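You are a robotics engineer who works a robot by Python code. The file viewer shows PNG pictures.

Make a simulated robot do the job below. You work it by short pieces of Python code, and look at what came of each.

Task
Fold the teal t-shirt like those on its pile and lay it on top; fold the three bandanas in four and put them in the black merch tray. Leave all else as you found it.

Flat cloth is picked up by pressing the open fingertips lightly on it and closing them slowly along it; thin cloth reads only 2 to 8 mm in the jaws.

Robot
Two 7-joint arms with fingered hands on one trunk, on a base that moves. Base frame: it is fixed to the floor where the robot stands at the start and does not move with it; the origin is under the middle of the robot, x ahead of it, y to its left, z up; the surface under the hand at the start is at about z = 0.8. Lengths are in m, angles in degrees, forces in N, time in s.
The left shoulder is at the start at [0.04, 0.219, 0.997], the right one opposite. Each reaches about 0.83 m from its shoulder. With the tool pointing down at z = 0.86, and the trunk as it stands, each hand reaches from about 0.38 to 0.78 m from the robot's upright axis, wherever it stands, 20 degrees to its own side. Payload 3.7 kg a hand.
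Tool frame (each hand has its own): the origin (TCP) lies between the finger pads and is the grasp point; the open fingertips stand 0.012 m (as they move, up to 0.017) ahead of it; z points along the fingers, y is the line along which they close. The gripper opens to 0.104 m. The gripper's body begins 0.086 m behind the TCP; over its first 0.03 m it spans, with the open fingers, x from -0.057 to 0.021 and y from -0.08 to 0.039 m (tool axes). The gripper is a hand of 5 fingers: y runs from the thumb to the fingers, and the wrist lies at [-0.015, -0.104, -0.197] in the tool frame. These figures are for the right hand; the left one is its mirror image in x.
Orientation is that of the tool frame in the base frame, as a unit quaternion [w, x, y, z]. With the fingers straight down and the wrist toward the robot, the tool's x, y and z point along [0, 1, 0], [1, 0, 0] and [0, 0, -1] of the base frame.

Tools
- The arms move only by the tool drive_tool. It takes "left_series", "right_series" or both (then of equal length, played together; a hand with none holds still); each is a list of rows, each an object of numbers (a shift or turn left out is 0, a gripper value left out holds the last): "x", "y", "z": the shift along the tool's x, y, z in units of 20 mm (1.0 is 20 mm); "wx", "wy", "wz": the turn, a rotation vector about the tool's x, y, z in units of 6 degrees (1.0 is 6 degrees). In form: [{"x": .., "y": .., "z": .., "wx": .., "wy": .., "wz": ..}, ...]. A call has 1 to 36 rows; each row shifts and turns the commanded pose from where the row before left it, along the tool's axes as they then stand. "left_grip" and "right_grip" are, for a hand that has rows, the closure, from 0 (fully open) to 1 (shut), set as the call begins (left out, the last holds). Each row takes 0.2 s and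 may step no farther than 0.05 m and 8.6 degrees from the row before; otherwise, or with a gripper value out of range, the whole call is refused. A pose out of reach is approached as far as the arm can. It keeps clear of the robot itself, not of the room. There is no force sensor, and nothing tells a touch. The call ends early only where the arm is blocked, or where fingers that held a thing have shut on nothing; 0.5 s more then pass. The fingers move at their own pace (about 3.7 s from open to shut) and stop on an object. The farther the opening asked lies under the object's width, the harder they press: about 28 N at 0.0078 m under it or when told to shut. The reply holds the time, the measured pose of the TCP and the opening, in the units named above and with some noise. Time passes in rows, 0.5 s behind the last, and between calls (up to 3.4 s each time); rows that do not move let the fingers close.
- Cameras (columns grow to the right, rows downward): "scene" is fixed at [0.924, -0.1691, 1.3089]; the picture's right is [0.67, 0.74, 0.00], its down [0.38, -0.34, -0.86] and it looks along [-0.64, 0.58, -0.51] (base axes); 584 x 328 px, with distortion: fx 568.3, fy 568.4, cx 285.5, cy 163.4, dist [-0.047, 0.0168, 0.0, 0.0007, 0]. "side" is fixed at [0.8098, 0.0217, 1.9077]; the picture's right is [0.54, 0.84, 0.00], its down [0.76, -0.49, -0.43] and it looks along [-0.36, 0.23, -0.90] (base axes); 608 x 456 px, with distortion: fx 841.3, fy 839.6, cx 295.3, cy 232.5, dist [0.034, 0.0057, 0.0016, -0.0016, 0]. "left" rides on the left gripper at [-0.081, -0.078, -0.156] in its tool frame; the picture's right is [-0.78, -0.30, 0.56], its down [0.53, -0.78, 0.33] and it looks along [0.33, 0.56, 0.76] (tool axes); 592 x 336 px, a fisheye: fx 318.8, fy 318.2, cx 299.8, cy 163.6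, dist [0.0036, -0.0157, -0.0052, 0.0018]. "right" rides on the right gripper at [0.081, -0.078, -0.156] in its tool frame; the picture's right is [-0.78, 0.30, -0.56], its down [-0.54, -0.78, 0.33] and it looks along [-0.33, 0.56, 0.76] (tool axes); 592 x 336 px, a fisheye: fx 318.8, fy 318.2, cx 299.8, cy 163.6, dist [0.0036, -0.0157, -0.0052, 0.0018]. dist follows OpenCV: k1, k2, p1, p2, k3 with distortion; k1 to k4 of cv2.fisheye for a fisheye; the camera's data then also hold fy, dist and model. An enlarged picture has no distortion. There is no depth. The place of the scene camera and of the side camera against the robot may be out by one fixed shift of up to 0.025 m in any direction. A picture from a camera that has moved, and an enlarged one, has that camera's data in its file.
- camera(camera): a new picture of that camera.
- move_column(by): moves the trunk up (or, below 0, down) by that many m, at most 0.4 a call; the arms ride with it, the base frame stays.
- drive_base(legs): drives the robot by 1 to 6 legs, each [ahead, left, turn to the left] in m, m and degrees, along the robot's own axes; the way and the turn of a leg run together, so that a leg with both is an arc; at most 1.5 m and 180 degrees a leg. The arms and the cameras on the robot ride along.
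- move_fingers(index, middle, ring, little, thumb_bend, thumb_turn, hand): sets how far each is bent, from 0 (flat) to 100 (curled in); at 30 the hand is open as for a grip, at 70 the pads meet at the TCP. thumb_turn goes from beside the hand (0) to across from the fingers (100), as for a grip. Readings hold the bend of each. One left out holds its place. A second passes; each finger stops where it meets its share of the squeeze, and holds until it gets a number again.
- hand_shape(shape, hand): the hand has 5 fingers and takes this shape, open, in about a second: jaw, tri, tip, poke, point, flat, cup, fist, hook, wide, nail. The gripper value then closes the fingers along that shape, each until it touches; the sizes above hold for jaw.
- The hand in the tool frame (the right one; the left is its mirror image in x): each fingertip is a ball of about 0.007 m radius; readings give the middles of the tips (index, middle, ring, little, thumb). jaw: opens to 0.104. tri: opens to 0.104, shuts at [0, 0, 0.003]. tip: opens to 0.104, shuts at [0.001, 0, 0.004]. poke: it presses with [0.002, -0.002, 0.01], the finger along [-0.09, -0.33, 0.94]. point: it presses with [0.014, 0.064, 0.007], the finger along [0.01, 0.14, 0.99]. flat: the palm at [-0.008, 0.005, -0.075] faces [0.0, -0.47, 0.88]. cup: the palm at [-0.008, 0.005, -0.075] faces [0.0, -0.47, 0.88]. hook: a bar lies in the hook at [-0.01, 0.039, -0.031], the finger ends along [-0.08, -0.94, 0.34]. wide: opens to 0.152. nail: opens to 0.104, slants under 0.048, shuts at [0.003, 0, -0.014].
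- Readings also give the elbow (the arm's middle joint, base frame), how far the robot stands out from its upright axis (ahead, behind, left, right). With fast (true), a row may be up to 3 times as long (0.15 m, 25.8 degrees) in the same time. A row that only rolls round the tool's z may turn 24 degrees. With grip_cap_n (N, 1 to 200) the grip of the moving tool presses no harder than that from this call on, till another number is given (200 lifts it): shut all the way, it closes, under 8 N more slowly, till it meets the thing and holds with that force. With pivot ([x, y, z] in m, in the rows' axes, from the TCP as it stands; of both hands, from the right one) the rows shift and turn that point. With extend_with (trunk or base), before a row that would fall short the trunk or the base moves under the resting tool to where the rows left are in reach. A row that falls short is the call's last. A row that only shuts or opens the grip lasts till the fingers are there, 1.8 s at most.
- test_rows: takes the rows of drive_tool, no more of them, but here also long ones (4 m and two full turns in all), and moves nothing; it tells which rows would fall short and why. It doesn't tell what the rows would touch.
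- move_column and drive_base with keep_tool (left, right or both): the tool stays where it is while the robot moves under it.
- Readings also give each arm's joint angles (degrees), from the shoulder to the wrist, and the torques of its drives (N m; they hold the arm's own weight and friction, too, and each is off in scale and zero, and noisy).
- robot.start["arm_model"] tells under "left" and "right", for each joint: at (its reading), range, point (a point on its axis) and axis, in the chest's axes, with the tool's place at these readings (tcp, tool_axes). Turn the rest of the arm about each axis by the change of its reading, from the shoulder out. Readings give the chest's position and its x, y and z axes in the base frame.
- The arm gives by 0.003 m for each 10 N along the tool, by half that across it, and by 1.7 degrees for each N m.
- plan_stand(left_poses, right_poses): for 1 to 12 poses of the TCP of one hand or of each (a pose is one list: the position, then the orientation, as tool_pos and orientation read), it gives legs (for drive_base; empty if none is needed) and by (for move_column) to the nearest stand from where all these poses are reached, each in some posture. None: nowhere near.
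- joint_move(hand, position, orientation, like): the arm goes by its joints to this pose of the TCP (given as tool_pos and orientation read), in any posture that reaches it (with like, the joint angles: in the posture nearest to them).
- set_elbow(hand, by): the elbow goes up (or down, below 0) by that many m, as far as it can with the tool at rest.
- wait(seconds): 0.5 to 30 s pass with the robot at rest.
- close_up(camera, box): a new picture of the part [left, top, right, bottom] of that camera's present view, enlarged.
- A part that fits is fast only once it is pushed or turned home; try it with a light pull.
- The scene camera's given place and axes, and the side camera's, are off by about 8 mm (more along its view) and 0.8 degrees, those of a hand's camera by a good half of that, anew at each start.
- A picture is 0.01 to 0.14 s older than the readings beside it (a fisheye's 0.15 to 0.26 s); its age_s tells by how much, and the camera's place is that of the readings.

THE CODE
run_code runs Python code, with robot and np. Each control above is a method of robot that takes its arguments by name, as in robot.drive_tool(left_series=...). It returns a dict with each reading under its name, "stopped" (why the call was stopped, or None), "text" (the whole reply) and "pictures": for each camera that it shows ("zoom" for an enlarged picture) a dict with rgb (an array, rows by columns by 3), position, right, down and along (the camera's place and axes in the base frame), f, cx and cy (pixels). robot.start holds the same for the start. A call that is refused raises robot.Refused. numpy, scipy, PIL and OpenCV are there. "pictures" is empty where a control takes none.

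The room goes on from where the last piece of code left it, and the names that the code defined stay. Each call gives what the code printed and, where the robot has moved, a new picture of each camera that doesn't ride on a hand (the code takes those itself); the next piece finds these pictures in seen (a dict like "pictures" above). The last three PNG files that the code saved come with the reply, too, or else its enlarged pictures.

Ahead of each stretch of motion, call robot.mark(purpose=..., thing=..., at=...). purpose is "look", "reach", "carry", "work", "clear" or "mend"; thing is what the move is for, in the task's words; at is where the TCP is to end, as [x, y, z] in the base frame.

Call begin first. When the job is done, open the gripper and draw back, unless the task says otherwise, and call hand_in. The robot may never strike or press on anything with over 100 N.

Request:
begin()

```text
The code runs in /workdir/runs/start0.
time: 0.0
left_tool_pos: [0.3535, 0.4585, 1.0111]
left_orientation: [0.002, 0.708, 0.706, -0.001]
left_width: 0.1035
left_shape: jaw
left_bend: [30.0, 30.0, 30.0, 30.0, 30.0, 97.0]
left_fingertips: [[-0.0054, 0.0579, 0.0025], [0.0111, 0.0591, 0.0044], [0.0286, 0.0597, 0.0001], [0.0431, 0.057, -0.0191], [0.0, -0.0588, 0.0023]]
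left_joint angles: [2.4, 87.6, 44.6, 108.3, 91.4, -99.9, 16.8]
left_joint torques: [5.01, 11.81, 4.97, -1.47, -0.32, 0.71, -0.06]
left_elbow: [0.054, 0.5371, 0.999]
right_tool_pos: [0.5452, -0.0281, 0.9302]
right_orientation: [-0.004, 0.707, 0.707, -0.001]
right_width: 0.1037
right_shape: jaw
right_bend: [30.0, 30.0, 30.0, 30.0, 30.0, 97.0]
right_fingertips: [[0.0056, 0.058, 0.0033], [-0.0113, 0.0596, 0.0039], [-0.0274, 0.0594, -0.0003], [-0.0428, 0.0571, -0.0189], [-0.0003, -0.0596, 0.0024]]
right_joint angles: [93.8, 18.6, -70.4, 91.0, -121.0, 97.1, -115.0]
right_joint torques: [19.87, 0.02, 5.59, -1.1, -0.56, -0.46, -0.05]
right_elbow: [0.3452, -0.3031, 1.024]
trunk travel left (down, up): [-0.234, 0.237]
robot x, y, heading: [-0.001, 0.0003, 0.1]
stands out: [0.62, 0.42, 0.6, 0.37]
chest position: [0.0008, 0.0018, 0.9966]
chest axes: [[1.0, 0.0, -0.0009], [0.0, 1.0, -0.0019], [0.0009, 0.0019, 1.0]]
at 0 s; pictures: scene, side
```

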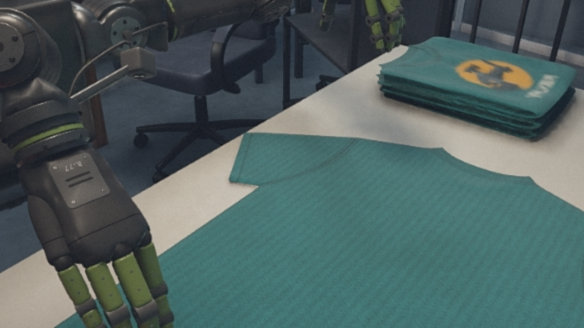

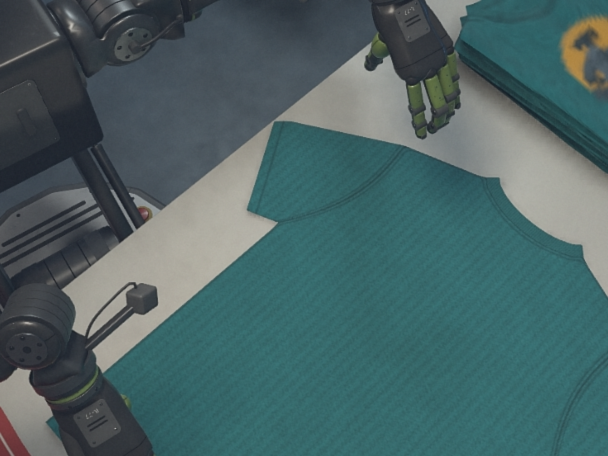

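```python
import json, os
from PIL import Image
print(robot.start.keys())
print(robot.start['arm_model'])
P={}
for c in ['left','right','scene','side']:
    r=robot.camera(camera=c)
    p=r['pictures'][c]; P[c]=p
    print(c,{k:v for k,v in p.items() if k!='rgb'})
for c in ['left','right']:
    Image.fromarray(P[c]['rgb']).resize((1184,672),Image.LANCZOS).save(c+'.png')
print(os.getcwd(), os.listdir('.'))
```

```text
dict_keys(['stopped', 'text', 'time', 'left_tool_pos', 'left_orientation', 'left_width', 'left_shape', 'left_bend', 'left_fingertips', 'left_joint angles', 'left_joint torques', 'left_elbow', 'right_tool_pos', 'right_orientation', 'right_width', 'right_shape', 'right_bend', 'right_fingertips', 'right_joint angles', 'right_joint torques', 'right_elbow', 'trunk travel left (down, up)', 'robot x, y, heading', 'stands out', 'chest position', 'chest axes', 'pictures', 'arm_model'])
{'left': {'at': [2.44, 87.65, 44.63, 108.28, 91.43, -99.93, 16.8], 'range': [[-66.0, 170.0], [-23.0, 147.0], [-147.0, 147.0], [2.0, 144.0], [-164.0, 164.0], [-115.0, 115.0], [-172.0, 172.0]], 'point': [[0.0391, 0.1487, 0.0009], [0.0391, 0.2173, 0.001], [0.0393, 0.3123, -0.0027], [0.0533, 0.5348, 0.0033], [0.1181, 0.527, 0.0734], [0.2466, 0.4698, 0.2143], [0.2799, 0.4697, 0.1705]], 'axis': [[0.0, -1.0, -0.0019], [0.9991, -0.0001, 0.0435], [-0.0018, -0.9992, 0.0391], [0.7328, -0.0279, -0.6799], [-0.6455, 0.2874, -0.7076], [-0.2333, -0.9564, -0.1756], [-0.605, 0.0014, 0.7962]], 'slides': [False, False, False, False, False, False, False], 'tcp': [0.3518, 0.4546, 0.0175], 'tool_axes': [[0.0034, 1.0, 0.0008], [1.0, -0.0034, 0.004], [0.004, 0.0008, -1.0]]}, 'right': {'at': [93.76, 18.64, -70.36, 91.01, -121.03, 97.12, -114.99], 'range': [[-66.0, 170.0], [-23.0, 147.0], [-147.0, 147.0], [2.0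, 144.0], [-164.0, 164.0], [-115.0, 115.0], [-172.0, 172.0]], 'point': [[0.0391, -0.1525, 0.0003], [0.0391, -0.221, 0.0002], [0.1291, -0.2514, 0.0061], [0.3445, -0.3046, 0.0271], [0.388, -0.2266, 0.0619], [0.4401, -0.048, 0.1328], [0.473, -0.0477, 0.0887]], 'axis': [[0.0, -1.0, -0.0019], [0.0665, 0.0019, -0.9978], [0.9454, -0.3198, 0.0624], [-0.1698, -0.3203, 0.932], [0.2613, 0.8972, 0.356], [-0.7267, 0.4256, -0.5393], [0.5981, 0.0057, -0.8014]], 'slides': [False, False, False, False, False, False, False], 'tcp': [0.5436, -0.0316, -0.0649], 'tool_axes': [[-0.0006, 1.0, 0.0067], [1.0, 0.0007, -0.0047], [-0.0047, 0.0066, -1.0]]}}
left {'position': array([0.2747, 0.378 , 1.1673]), 'right': array([-0.2978, -0.7764, -0.5555]), 'down': array([-0.7743,  0.5367, -0.3352]), 'along': array([ 0.5584,  0.3303, -0.7609]), 'f': 318.8, 'cx': 299.8, 'cy': 163.6, 'fy': 318.2, 'dist': array([ 0.0036, -0.0157, -0.0052,  0.0018]), 'model': 'fisheye', 'age_s': 0.208}
right {'position': array([0.4689, 0.0527, 1.0868]), 'right': array([ 0.3001, -0.7779,  0.5521]), 'down': array([-0.7788, -0.5339, -0.3289]), 'along': array([ 0.5507, -0.3313, -0.7662]), 'f': 318.8, 'cx': 299.8, 'cy': 163.6, 'fy': 318.2, 'dist': array([ 0.0036, -0.0157, -0.0052,  0.0018]), 'model': 'fisheye', 'age_s': 0.229}
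scene {'position': array([ 0.924 , -0.1691,  1.3089]), 'right': array([0.6709, 0.7416, 0.    ]), 'down': array([ 0.3779, -0.3418, -0.8605]), 'along': array([-0.6381,  0.5772, -0.5095]), 'f': 568.3, 'cx': 285.5, 'cy': 163.4, 'fy': 568.4, 'dist': array([-0.047 ,  0.0168,  0.    ,  0.0007,  0.    ]), 'model': 'radial', 'age_s': 0.097}
side {'position': array([0.8098, 0.0217, 1.9077]), 'right': array([0.5418, 0.8405, 0.    ]), 'down': array([ 0.7578, -0.4885, -0.4326]), 'along': array([-0.3636,  0.2344, -0.9016]), 'f': 841.3, 'cx': 295.3, 'cy': 232.5, 'fy': 839.6, 'dist': array([ 0.034 ,  0.0057,  0.0016, -0.0016,  0.    ]), 'model': 'radial', 'age_s': 0.124}
/workdir/runs/start0 ['now.json', '.link', '.new', '.mark', '.shown', 'printed.txt', 'left.png', 'pics', 'right.png']
at 0 s; pictures: left.png, right.png
```

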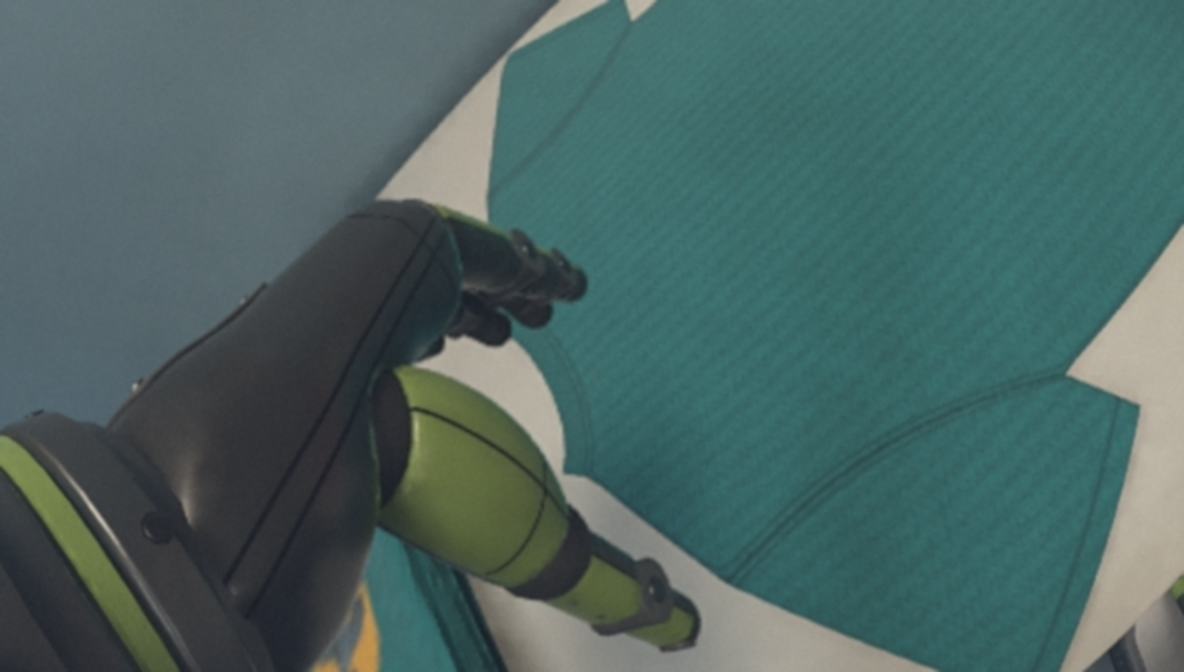

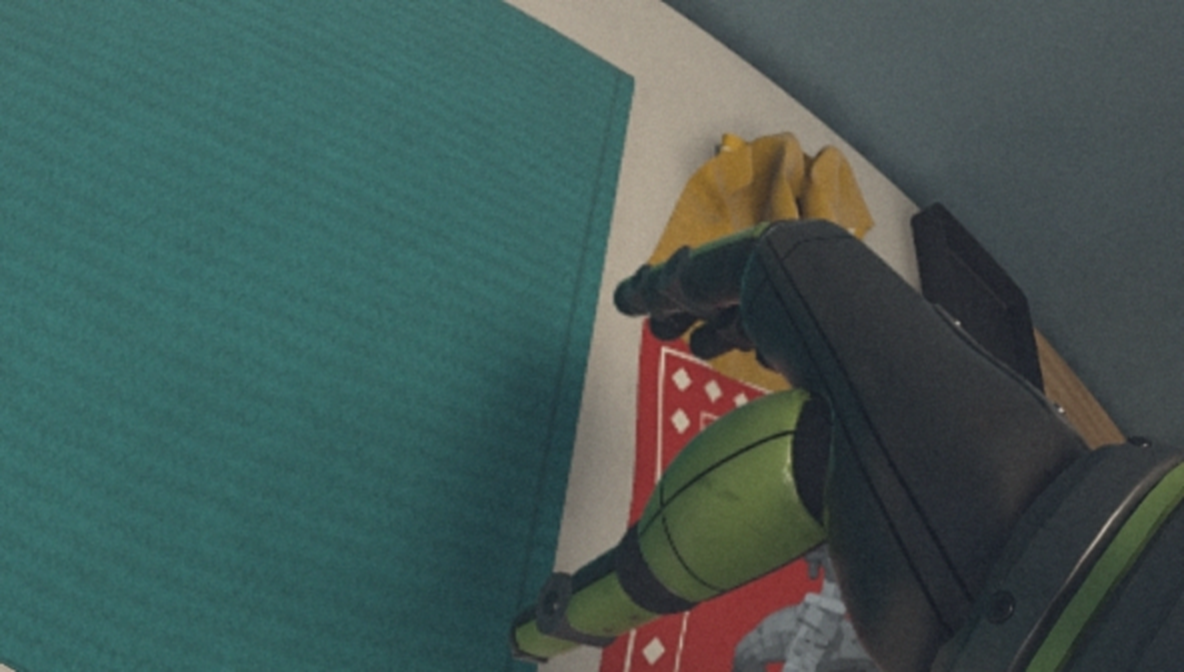

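```python
import cv2
from scipy.spatial.transform import Rotation as Rot
np.set_printoptions(precision=4,suppress=True)
def proj(p,X):
    X=np.asarray(X,float); d=X-np.array(p['position'])
    x=d@np.array(p['right']); y=d@np.array(p['down']); z=d@np.array(p['along'])
    m=p.get('model'); k=p.get('dist'); fy=p.get('fy',p['f'])
    if m=='fisheye':
        r=np.hypot(x,y)+1e-12; th=np.arctan2(r,z)
        td=th*(1+k[0]*th**2+k[1]*th**4+k[2]*th**6+k[3]*th**8)
        u=td*x/r; v=td*y/r; ok=th<1.25
    else:
        zz=np.where(z>1e-3,z,1e-3); a=x/zz;b=y/zz; ok=(z>1e-3)
        if k is not None and m is not None:
            r2=a*a+b*b; ok=ok&(r2<1.0); s=1+k[0]*r2+k[1]*r2**2+k[4]*r2**3
            u=a*s+2*k[2]*a*b+k[3]*(r2+2*a*a); v=b*s+k[2]*(r2+2*b*b)+2*k[3]*a*b
        else: u=a;v=b
    return p['f']*u+p['cx'], fy*v+p['cy'], ok
def ray(p,u,v):
    K=np.array([[p['f'],0,p['cx']],[0,p.get('fy',p['f']),p['cy']],[0,0,1]])
    pt=np.array([[[u,v]]],float); m=p.get('model')
    if m=='fisheye': a,b=cv2.fisheye.undistortPoints(pt,K,np.array(p['dist']))[0,0]
    elif m is not None: a,b=cv2.undistortPoints(pt,K,np.array(p['dist']))[0,0]
    else: a,b=(u-p['cx'])/p['f'],(v-p['cy'])/p.get('fy',p['f'])
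    d=a*np.array(p['right'])+b*np.array(p['down'])+np.array(p['along'])
    return np.array(p['position']),d/np.linalg.norm(d)
def hit(p,u,v,z=0.8):
    o,d=ray(p,u,v); return o+d*(z-o[2])/d[2]
def tri(obs):
    A=np.zeros((3,3));b=np.zeros(3)
    for p,u,v in obs:
        o,d=ray(p,u,v); M=np.eye(3)-np.outer(d,d); A+=M;b+=M@o
    X=np.linalg.solve(A,b)
    return X,[round(float(np.linalg.norm(np.cross(X-ray(p,u,v)[0],ray(p,u,v)[1]))),4) for p,u,v in obs]
def ortho(p,xr=(0.1,1.2),yr=(-0.9,1.0),z=0.8,res=0.0016,grid=0.1,name=None,gain=1.0):
    xs=np.arange(xr[1],xr[0],-res); ys=np.arange(yr[1],yr[0],-res)
    Y,X=np.meshgrid(ys,xs); W=np.stack([X,Y,np.full_like(X,z)],-1)
    u,v,ok=proj(p,W); u=np.where(ok,u,-10);v=np.where(ok,v,-10)
    im=cv2.remap(p['rgb'],u.astype('f4'),v.astype('f4'),cv2.INTER_CUBIC)
    im=np.clip(im*float(gain),0,255).astype('u1')
    if grid:
        ov=im.copy()
        for x in np.arange(np.ceil(xr[0]/grid)*grid,xr[1],grid):
            r=int(round((xr[1]-x)/res)); cv2.line(ov,(0,r),(im.shape[1],r),(255,255,0),1); cv2.putText(im,'%.2f'%x,(2,r-2),0,0.4,(255,255,255),1);cv2.putText(ov,'%.2f'%x,(2,r-2),0,0.4,(255,255,255),1)
        for y in np.arange(np.ceil(yr[0]/grid)*grid,yr[1],grid):
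            c=int(round((yr[1]-y)/res)); cv2.line(ov,(c,0),(c,im.shape[0]),(255,255,0),1); cv2.putText(im,'%.2f'%y,(c+2,12),0,0.4,(255,255,255),1);cv2.putText(ov,'%.2f'%y,(c+2,12),0,0.4,(255,255,255),1)
        im=cv2.addWeighted(im,0.7,ov,0.3,0)
    if name: Image.fromarray(im).save(name)
    return im
a=ortho(P['side']);b=ortho(P['scene']);c=ortho(P['left']);d=ortho(P['right'])
Image.fromarray(np.vstack([a,b])).save('o1.png');Image.fromarray(np.vstack([c,d])).save('o2.png')
z=robot.close_up(camera='scene',box=[360,20,584,150])['pictures']['zoom']; Z1=z
Image.fromarray(z['rgb']).save('z1.png'); print(z['rgb'].shape,{k:v for k,v in z.items() if k!='rgb'})
```

```text
(327, 584, 3) {'position': array([ 0.924 , -0.1691,  1.3089]), 'right': array([0.6709, 0.7416, 0.    ]), 'down': array([ 0.3779, -0.3418, -0.8605]), 'along': array([-0.6381,  0.5772, -0.5095]), 'f': 1409.1, 'cx': -170.6, 'cy': 360.3, 'age_s': 0.097}
at 0 s; pictures: o1.png, o2.png, z1.png
```

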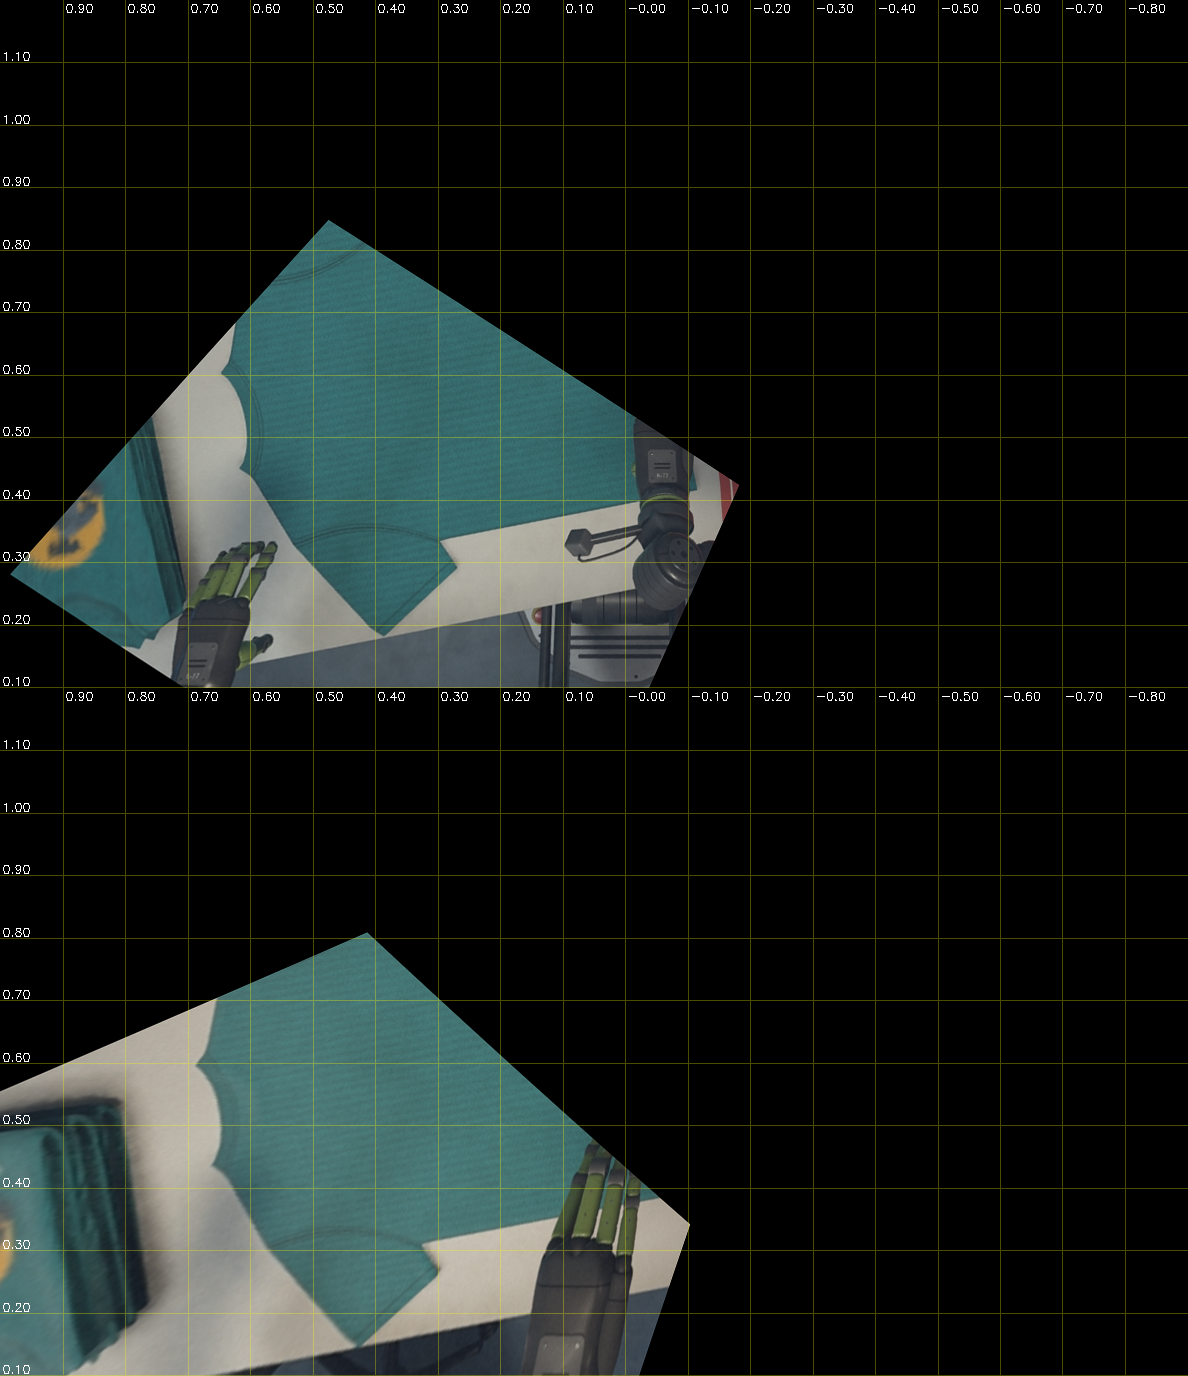

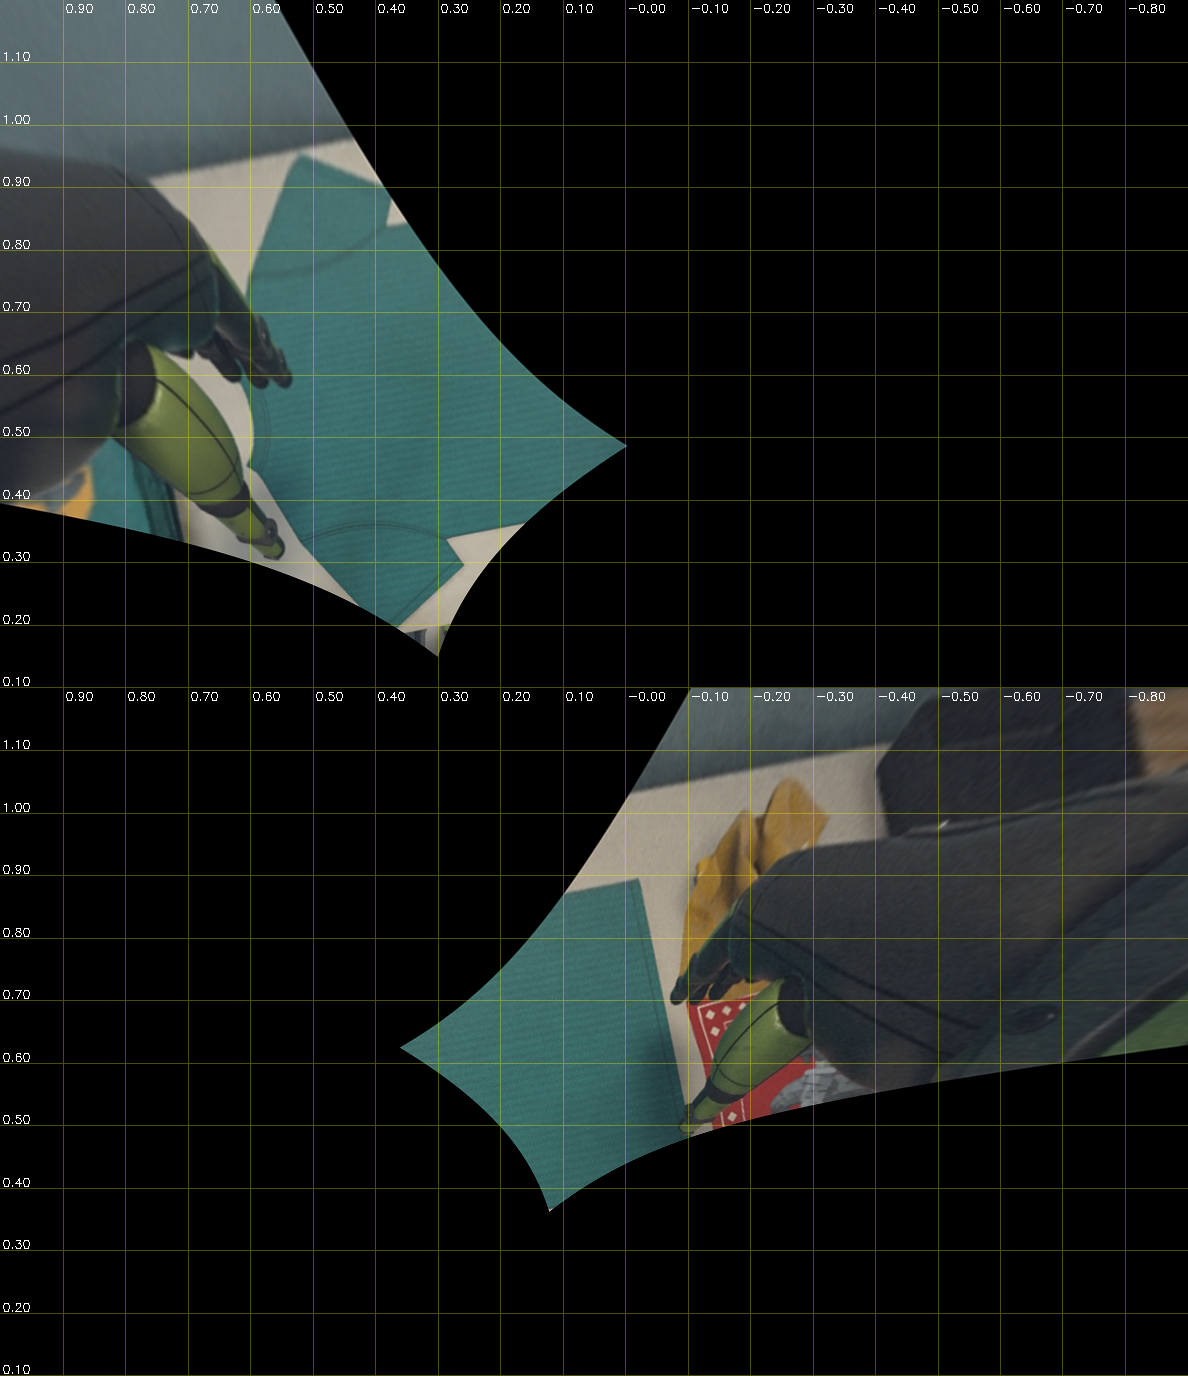

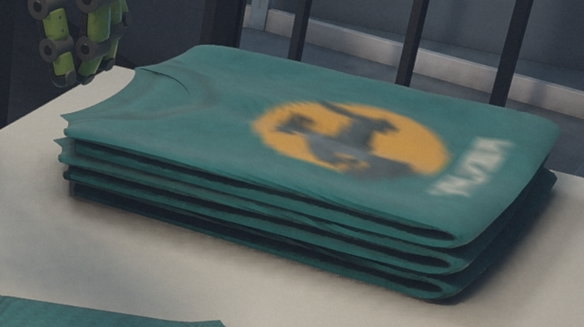

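```python
def zoom(cam,box,name=None,gain=1.0,sc=1.0):
    z=robot.close_up(camera=cam,box=box)['pictures']['zoom']
    if name:
        im=np.clip(255*(z['rgb']/255.)**(1/gain),0,255).astype('u1')
        if sc!=1: im=cv2.resize(im,None,fx=sc,fy=sc,interpolation=cv2.INTER_CUBIC)
        Image.fromarray(im).save(name)
    return z
Za=zoom('scene',[365,35,475,125],'z1.png',1.6,2)
Zb=zoom('scene',[480,50,584,150],'z2.png',1.6,2)
Zc=zoom('side',[440,0,608,180],'z3.png',1.6,2)
```

```text
at 0 s; pictures: z1.png, z2.png, z3.png
```

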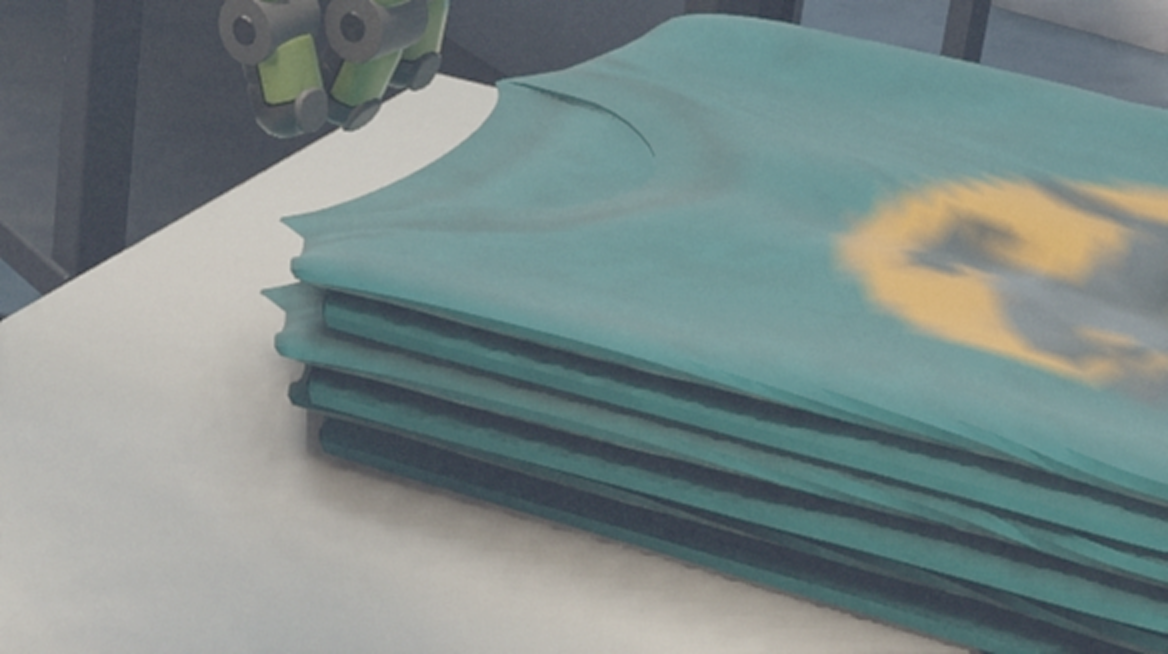

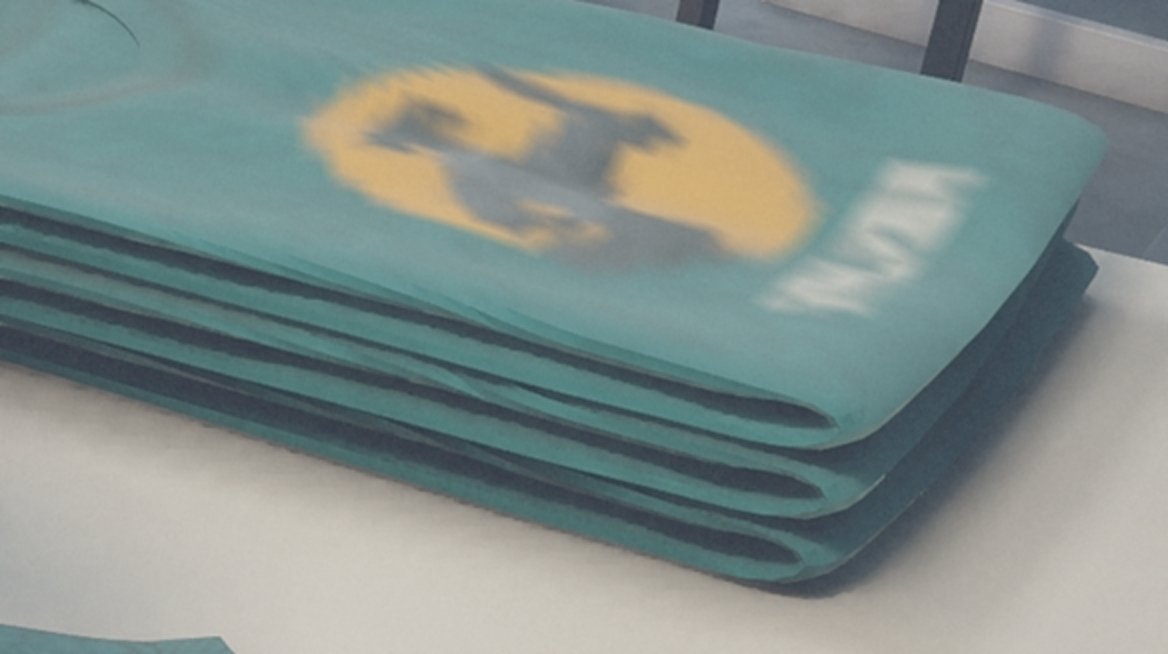

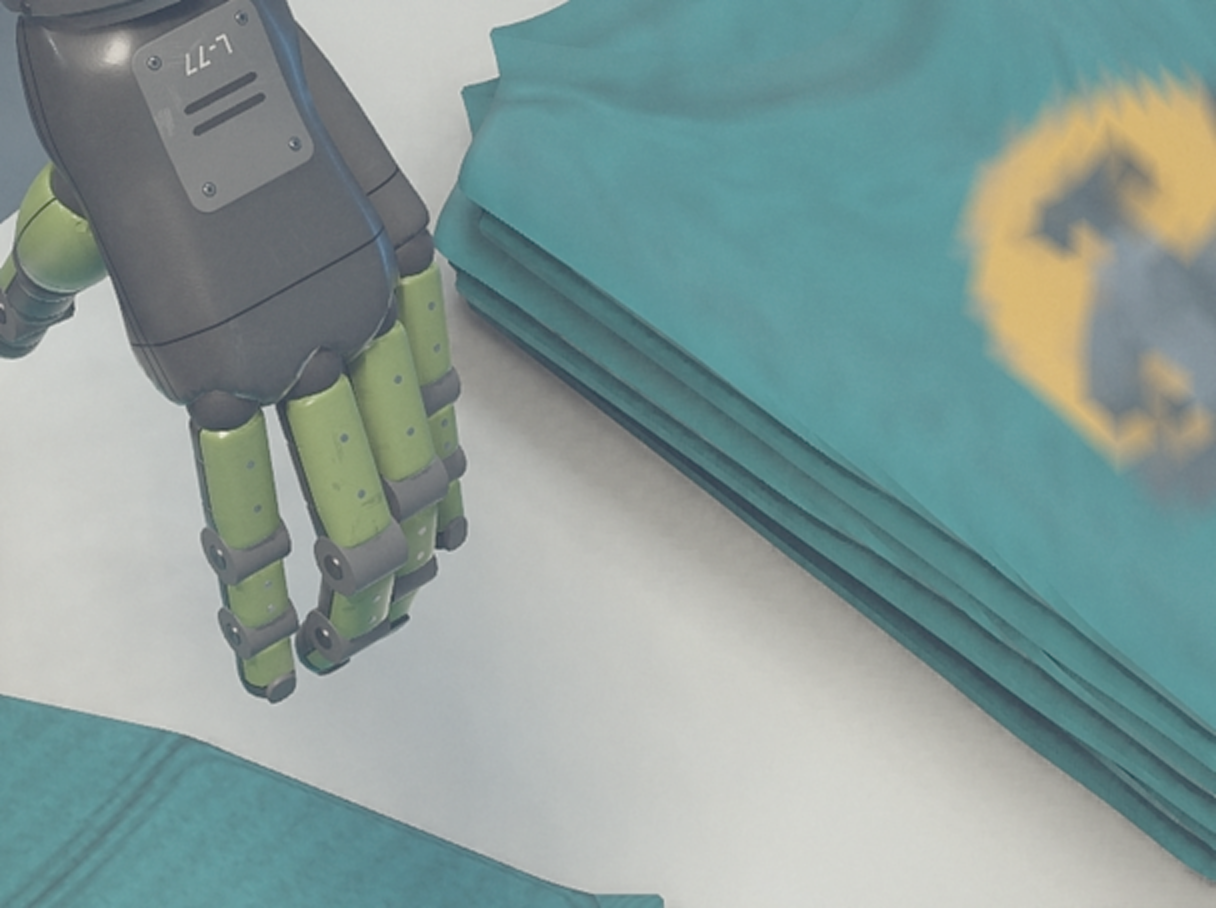

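```python
def crops(p,pts,name,r=14,sc=8):
    tiles=[]
    for (u,v) in pts:
        M=np.array([[1/sc,0,u-r],[0,1/sc,v-r]])
        t=cv2.warpAffine(p['rgb'],M,(2*r*sc,2*r*sc),flags=cv2.INTER_CUBIC|cv2.WARP_INVERSE_MAP)
        cv2.drawMarker(t,(r*sc,r*sc),(255,0,0),cv2.MARKER_CROSS,14,1)
        cv2.putText(t,'%.1f,%.1f'%(u,v),(2,12),0,0.45,(255,255,0),1)
        tiles.append(t)
    while len(tiles)%5: tiles.append(np.zeros_like(tiles[0]))
    im=np.vstack([np.hstack(tiles[i:i+5]) for i in range(0,len(tiles),5)])
    Image.fromarray(im).save(name)
obs={'side':dict(nS1=(275,121),nS2=(247,210),nA=(277,222),nSh=(403,146),nC=(499,178),fC=(583,245),nH=(46,421)),
'scene':dict(nS1=(245,133),nS2=(229,181),nA=(257,185),nC=(442,148),fC=(530,177)),
'left':dict(nS2=(569,202),nA=(533,187),nC=(282,236),fS1=(255,27),fA=(315,10),nSh=(365,291))}
for c in obs: crops(P[c],obs[c].values(),c+'_c.png')
for k in ['nS1','nS2','nA','nSh','nC','fC']:
    o=[(P[c],)+obs[c][k] for c in obs if k in obs[c]]
    print(k,tri(o),[hit(*x)[:2] for x in o])
```

```text
nS1 (array([0.2092, 0.3763, 0.8415]), [0.0031, 0.0031]) [array([0.1835, 0.3878]), array([0.1486, 0.4267])]
nS2 (array([0.3007, 0.2681, 0.8257]), [0.0055, 0.0056, 0.0052]) [array([0.2933, 0.2697]), array([0.2661, 0.2987]), array([0.2973, 0.2584])]
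nA (array([0.3387, 0.2941, 0.824 ]), [0.0061, 0.006, 0.0062]) [array([0.3341, 0.2964]), array([0.307 , 0.3255]), array([0.3368, 0.2863])]
nSh (array([0.3318, 0.5202, 0.807 ]), [0.0049, 0.0049]) [array([0.3286, 0.5288]), array([0.332 , 0.5177])]
nC (array([0.4574, 0.6087, 0.8167]), [0.0007, 0.0141, 0.0138]) [array([0.4525, 0.617 ]), array([0.4392, 0.6593]), array([0.4549, 0.605 ])]
fC (array([0.6146, 0.6336, 0.8298]), [0.0042, 0.0042]) [array([0.6052, 0.6487]), array([0.5994, 0.6854])]
at 0 s; pictures: side_c.png, scene_c.png, left_c.png
```

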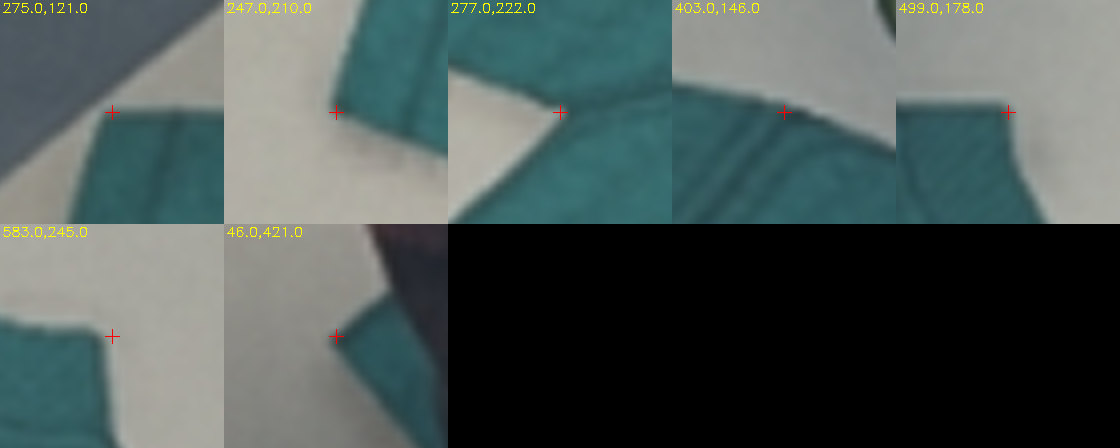

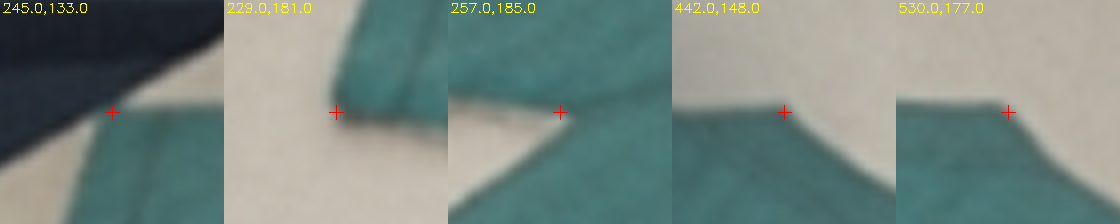

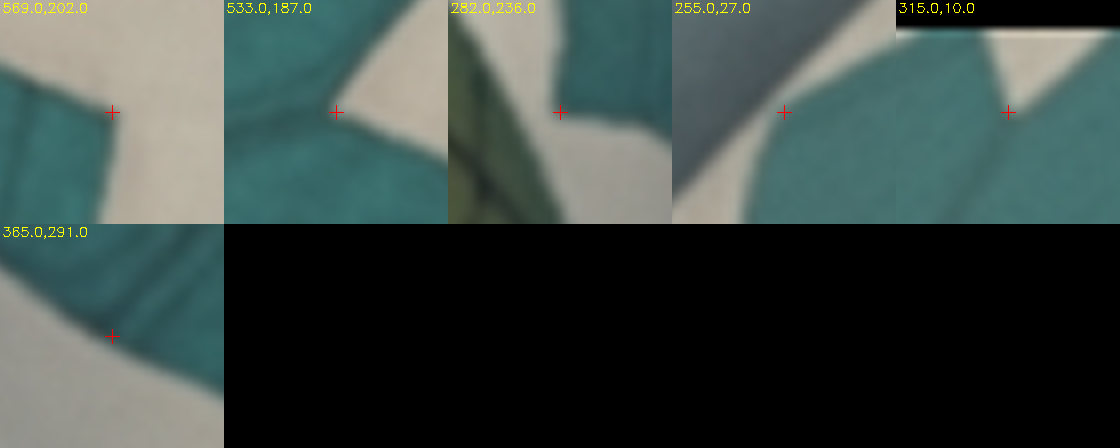

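```python
def Rq(q): return Rot.from_quat([q[1],q[2],q[3],q[0]]).as_matrix()
def qR(R):
    q=Rot.from_matrix(R).as_quat(); return [q[3],q[0],q[1],q[2]]
S=robot.start
def tips(S,h): return np.array(S[h+'_tool_pos'])+np.array(S[h+'_fingertips'])@Rq(S[h+'_orientation']).T
def draw(p,X,name,sc=2,gain=1.4):
    im=np.clip(255*(p['rgb']/255.)**(1/gain),0,255).astype('u1')
    im=cv2.resize(im,None,fx=sc,fy=sc,interpolation=cv2.INTER_CUBIC)
    if len(X):
        u,v,ok=proj(p,np.array(X))
        for i,(a,b) in enumerate(zip(u,v)):
            c=(int((a+.5)*sc),int((b+.5)*sc)); cv2.drawMarker(im,c,(255,0,0),cv2.MARKER_CROSS,10,1); cv2.putText(im,str(i),(c[0]+5,c[1]-5),0,0.4,(255,255,0),1)
    if name: Image.fromarray(im).save(name)
    return im
TL=tips(S,'left');TR=tips(S,'right')
Zs=zoom('side',[350,30,490,150]); Zt=zoom('scene',[305,0,415,62])
draw(Zs,TL,'z1.png');draw(Zt,TL,'z2.png')
Image.fromarray(np.vstack([draw(P['left'],TL,None),draw(P['right'],TR,None)])).save('z3.png')
print(Zs['rgb'].shape,Zt['rgb'].shape)
```

```text
(454, 608, 3) (327, 584, 3)
at 0 s; pictures: z1.png, z2.png, z3.png
```

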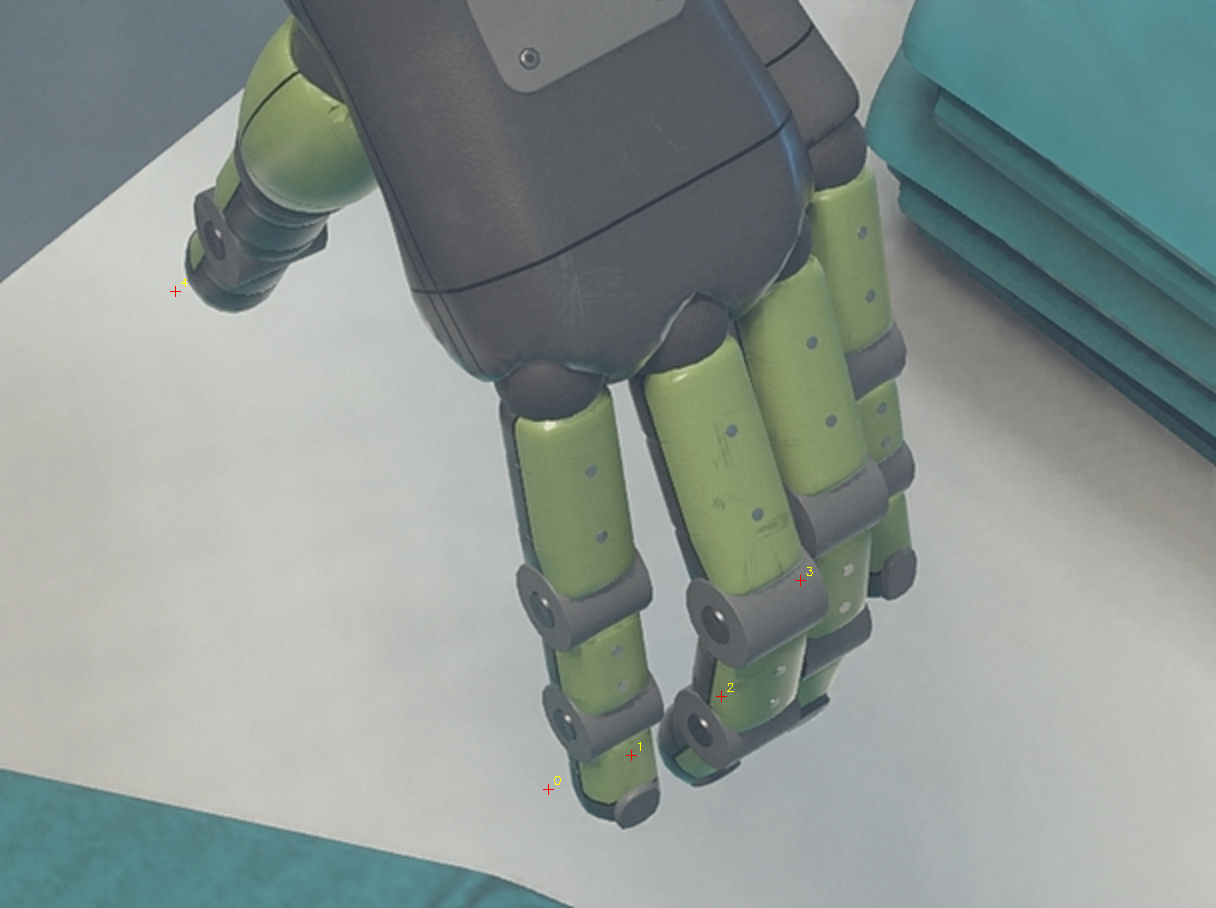

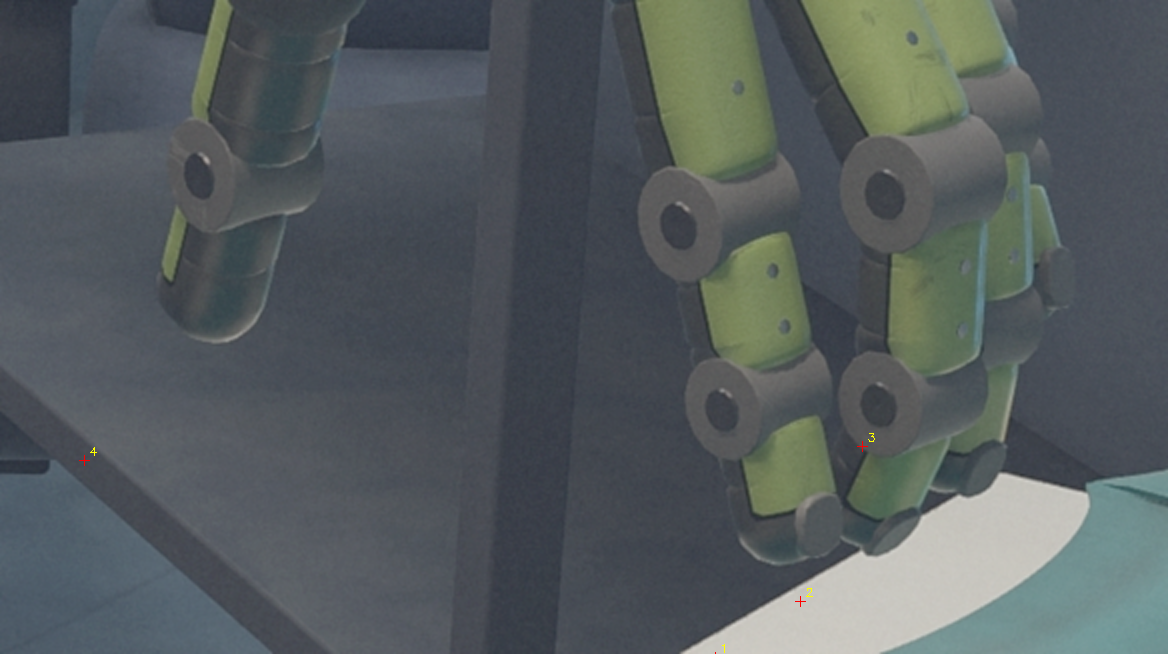

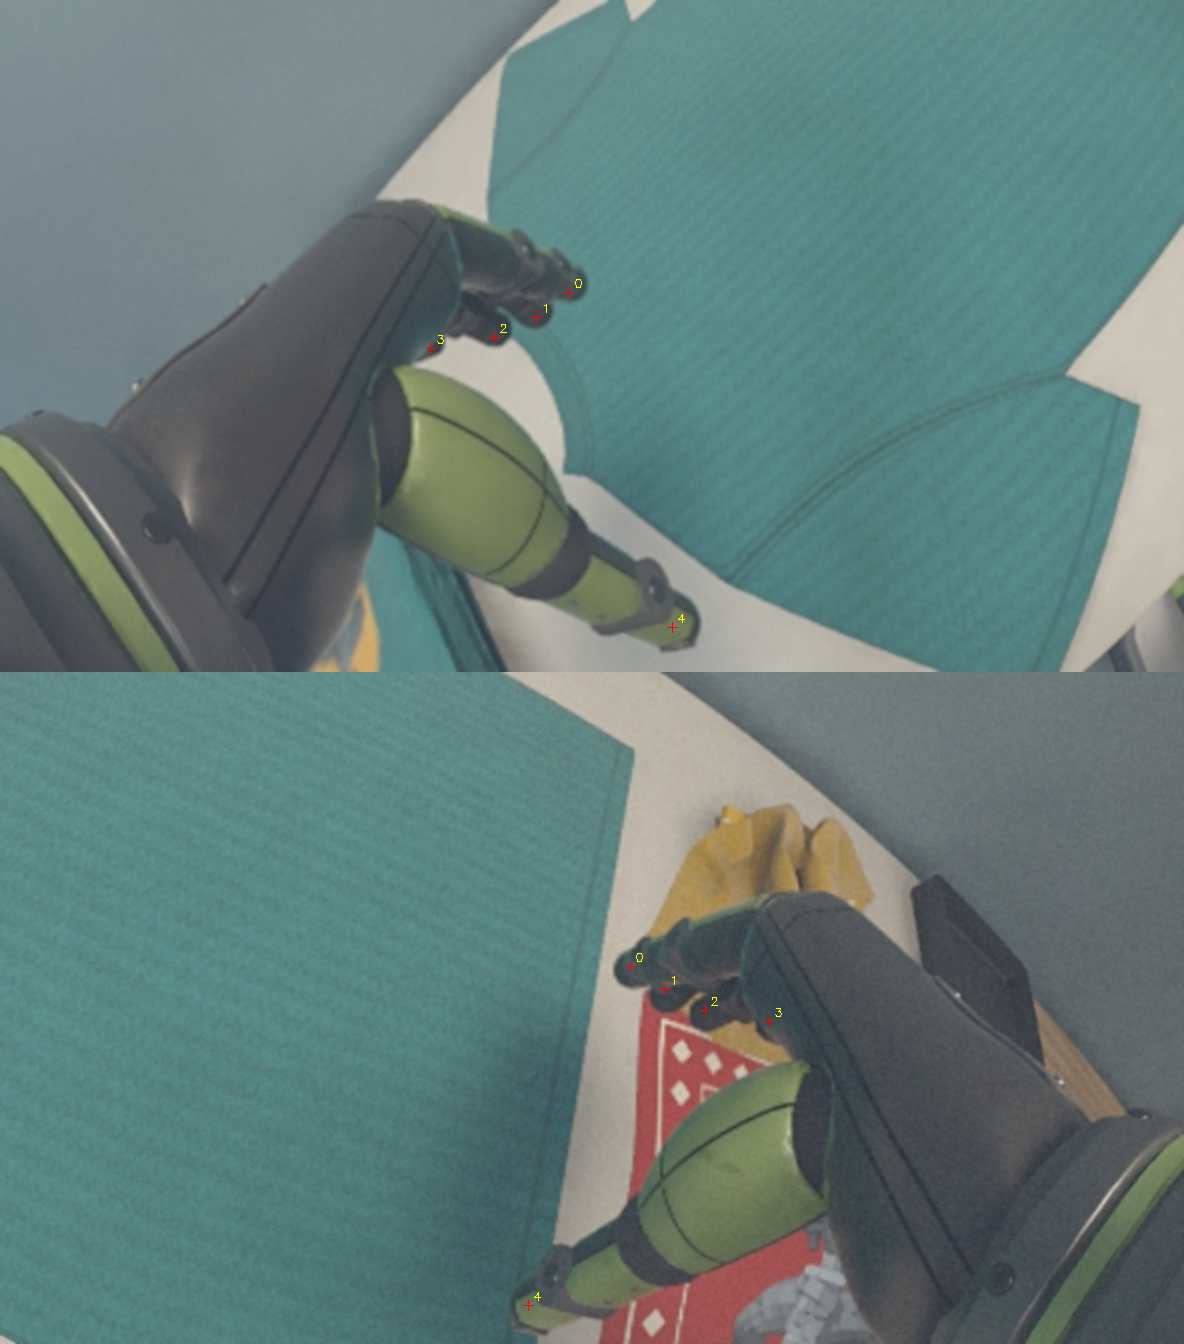

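```python
from scipy.optimize import least_squares
def corr(p,c):
    # c: shift(3), rotvec(3) in camera axes
    B=np.stack([p['right'],p['down'],p['along']],1); U,_,Vt=np.linalg.svd(B); B=U@Vt
    q=dict(p); q['position']=np.array(p['position'])+B@c[:3]; B2=B@Rot.from_rotvec(c[3:]).as_matrix()
    q['right'],q['down'],q['along']=B2.T; return q
h2=lambda u,v:(u/2-.25,v/2-.25)
obs={'side':dict(nS1=(274,121),nS2=(246.7,210),nA=(277.5,222),nC=(499,177),fC=(581.5,244.5),nH=(46,421.5),nSh=(402.5,145.5)),
'scene':dict(nS1=(244,132.5),nS2=(228.5,181.5),nA=(258.5,185.3),nC=(442,147.5),fC=(529.3,176.3)),
'left':dict(nS2=(569.7,202.5),nA=(532.5,186.7),nC=(281.3,236),nSh=(365,291))}
fo=[('side',Zs,TL[0],h2(613,787),3),('side',Zs,TL[4],h2(230,268),3),('side',Zs,TL[1],h2(697,750),4),
('scene',Zt,TL[0],h2(782,517),4),('scene',Zt,TL[4],h2(213,288),4),('scene',Zt,TL[1],h2(878,510),6),
('left',P['left'],TL[0],h2(572,285),1.5),('left',P['left'],TL[1],h2(537,313),1.5),('left',P['left'],TL[2],h2(497,331),1.5),('left',P['left'],TL[4],h2(681,622),2.5),
('right',P['right'],TR[0],h2(629,297),1.5),('right',P['right'],TR[1],h2(666,325),1.5),('right',P['right'],TR[2],h2(705,345),1.5),('right',P['right'],TR[4],h2(530,637),2.5)]
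keys=['nS1','nS2','nA','nC','fC','nH','nSh']; cams=['side','scene','left','right']
def unpack(x): return {c:x[6*i:6*i+6] for i,c in enumerate(cams)},x[24:27],x[27],x[28:].reshape(-1,2)
def res(x):
    C,sh,zt,pts=unpack(x); r=[]
    for c in obs:
        p=corr(P[c],C[c])
        for k,(u,v) in obs[c].items():
            a,b,_=proj(p,np.r_[pts[keys.index(k)],zt]); r+=[(a-u)/0.7,(b-v)/0.7]
    for c,p,X,(u,v),s in fo:
        a,b,_=proj(corr(p,C[c]),X); r+=[(a-u)/s,(b-v)/s]
    for c in cams:
        B=np.stack([P[c]['right'],P[c]['down'],P[c]['along']],1)
        if c in('side','scene'): r+=list((C[c][:3]-B.T@sh)/[0.005,0.005,0.008])+list(C[c][3:]/np.radians(0.5))
        else: r+=list(C[c][:3]/0.003)+list(C[c][3:]/np.radians(0.3))
    r+=list(sh/0.012)+[(zt-0.8)/0.02]
    return np.array(r)
x0=np.r_[np.zeros(27),0.8,np.ravel([hit(P['side'],*obs['side'][k])[:2] for k in keys])]
sol=least_squares(res,x0); CC,sh,zt,pts=unpack(sol.x)
cov=np.linalg.inv(sol.jac.T@sol.jac)
print(sol.cost,CC,sh,zt,np.sqrt(cov[27,27])); print(dict(zip(keys,pts))); print(np.round(sol.fun,1))
```

```text
11.886267360960066 {'side': array([-0.0101, -0.0091,  0.0211, -0.0075,  0.0026, -0.    ]), 'scene': array([-0.0134,  0.0067,  0.0278, -0.013 , -0.0016, -0.0121]), 'left': array([-0.0013,  0.0013,  0.0001, -0.0035,  0.0024, -0.0002]), 'right': array([-0.0001, -0.0016, -0.0006,  0.0014,  0.0001, -0.0003])} [-0.0189  0.0009 -0.0149] 0.8071964621574634 0.0019616051570702157
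{'nS1': array([0.1866, 0.377 ]), 'nS2': array([0.2942, 0.262 ]), 'nA': array([0.3343, 0.2897]), 'nC': array([0.4491, 0.6029]), 'fC': array([0.5967, 0.6319]), 'nH': array([ 0.4142, -0.1116]), 'nSh': array([0.3284, 0.516 ])}
[ 0.1 -0.3 -0.3  0.5  0.1 -0.1  0.3  0.5 -0.4 -0.2 -0.  -0.   0.6  0.1
 -0.1  0.6 -0.1 -0.8  0.2 -0.  -0.3 -0.4  0.5 -0.1 -0.4  0.   0.2 -0.
  0.   0.2  0.5  0.2 -0.1 -0.9 -0.2  0.5 -0.1 -0.4  0.5 -0.2 -0.4  1.4
 -0.7 -0.5 -0.2  0.3  0.6 -0.7 -0.4  0.2 -1.  -0.3  0.3  0.9 -0.1 -0.7
  0.  -0.6 -0.3  0.3 -0.1 -0.2  0.1 -0.9  0.3 -0.  -0.3  0.3  0.9 -1.5
 -0.2 -1.4 -0.4  0.4  0.  -0.7  0.4 -0.  -0.  -0.5 -0.2  0.3  0.  -0.1
 -1.6  0.1 -1.2  0.4]
at 0 s; pictures: none, as the robot has not moved
```

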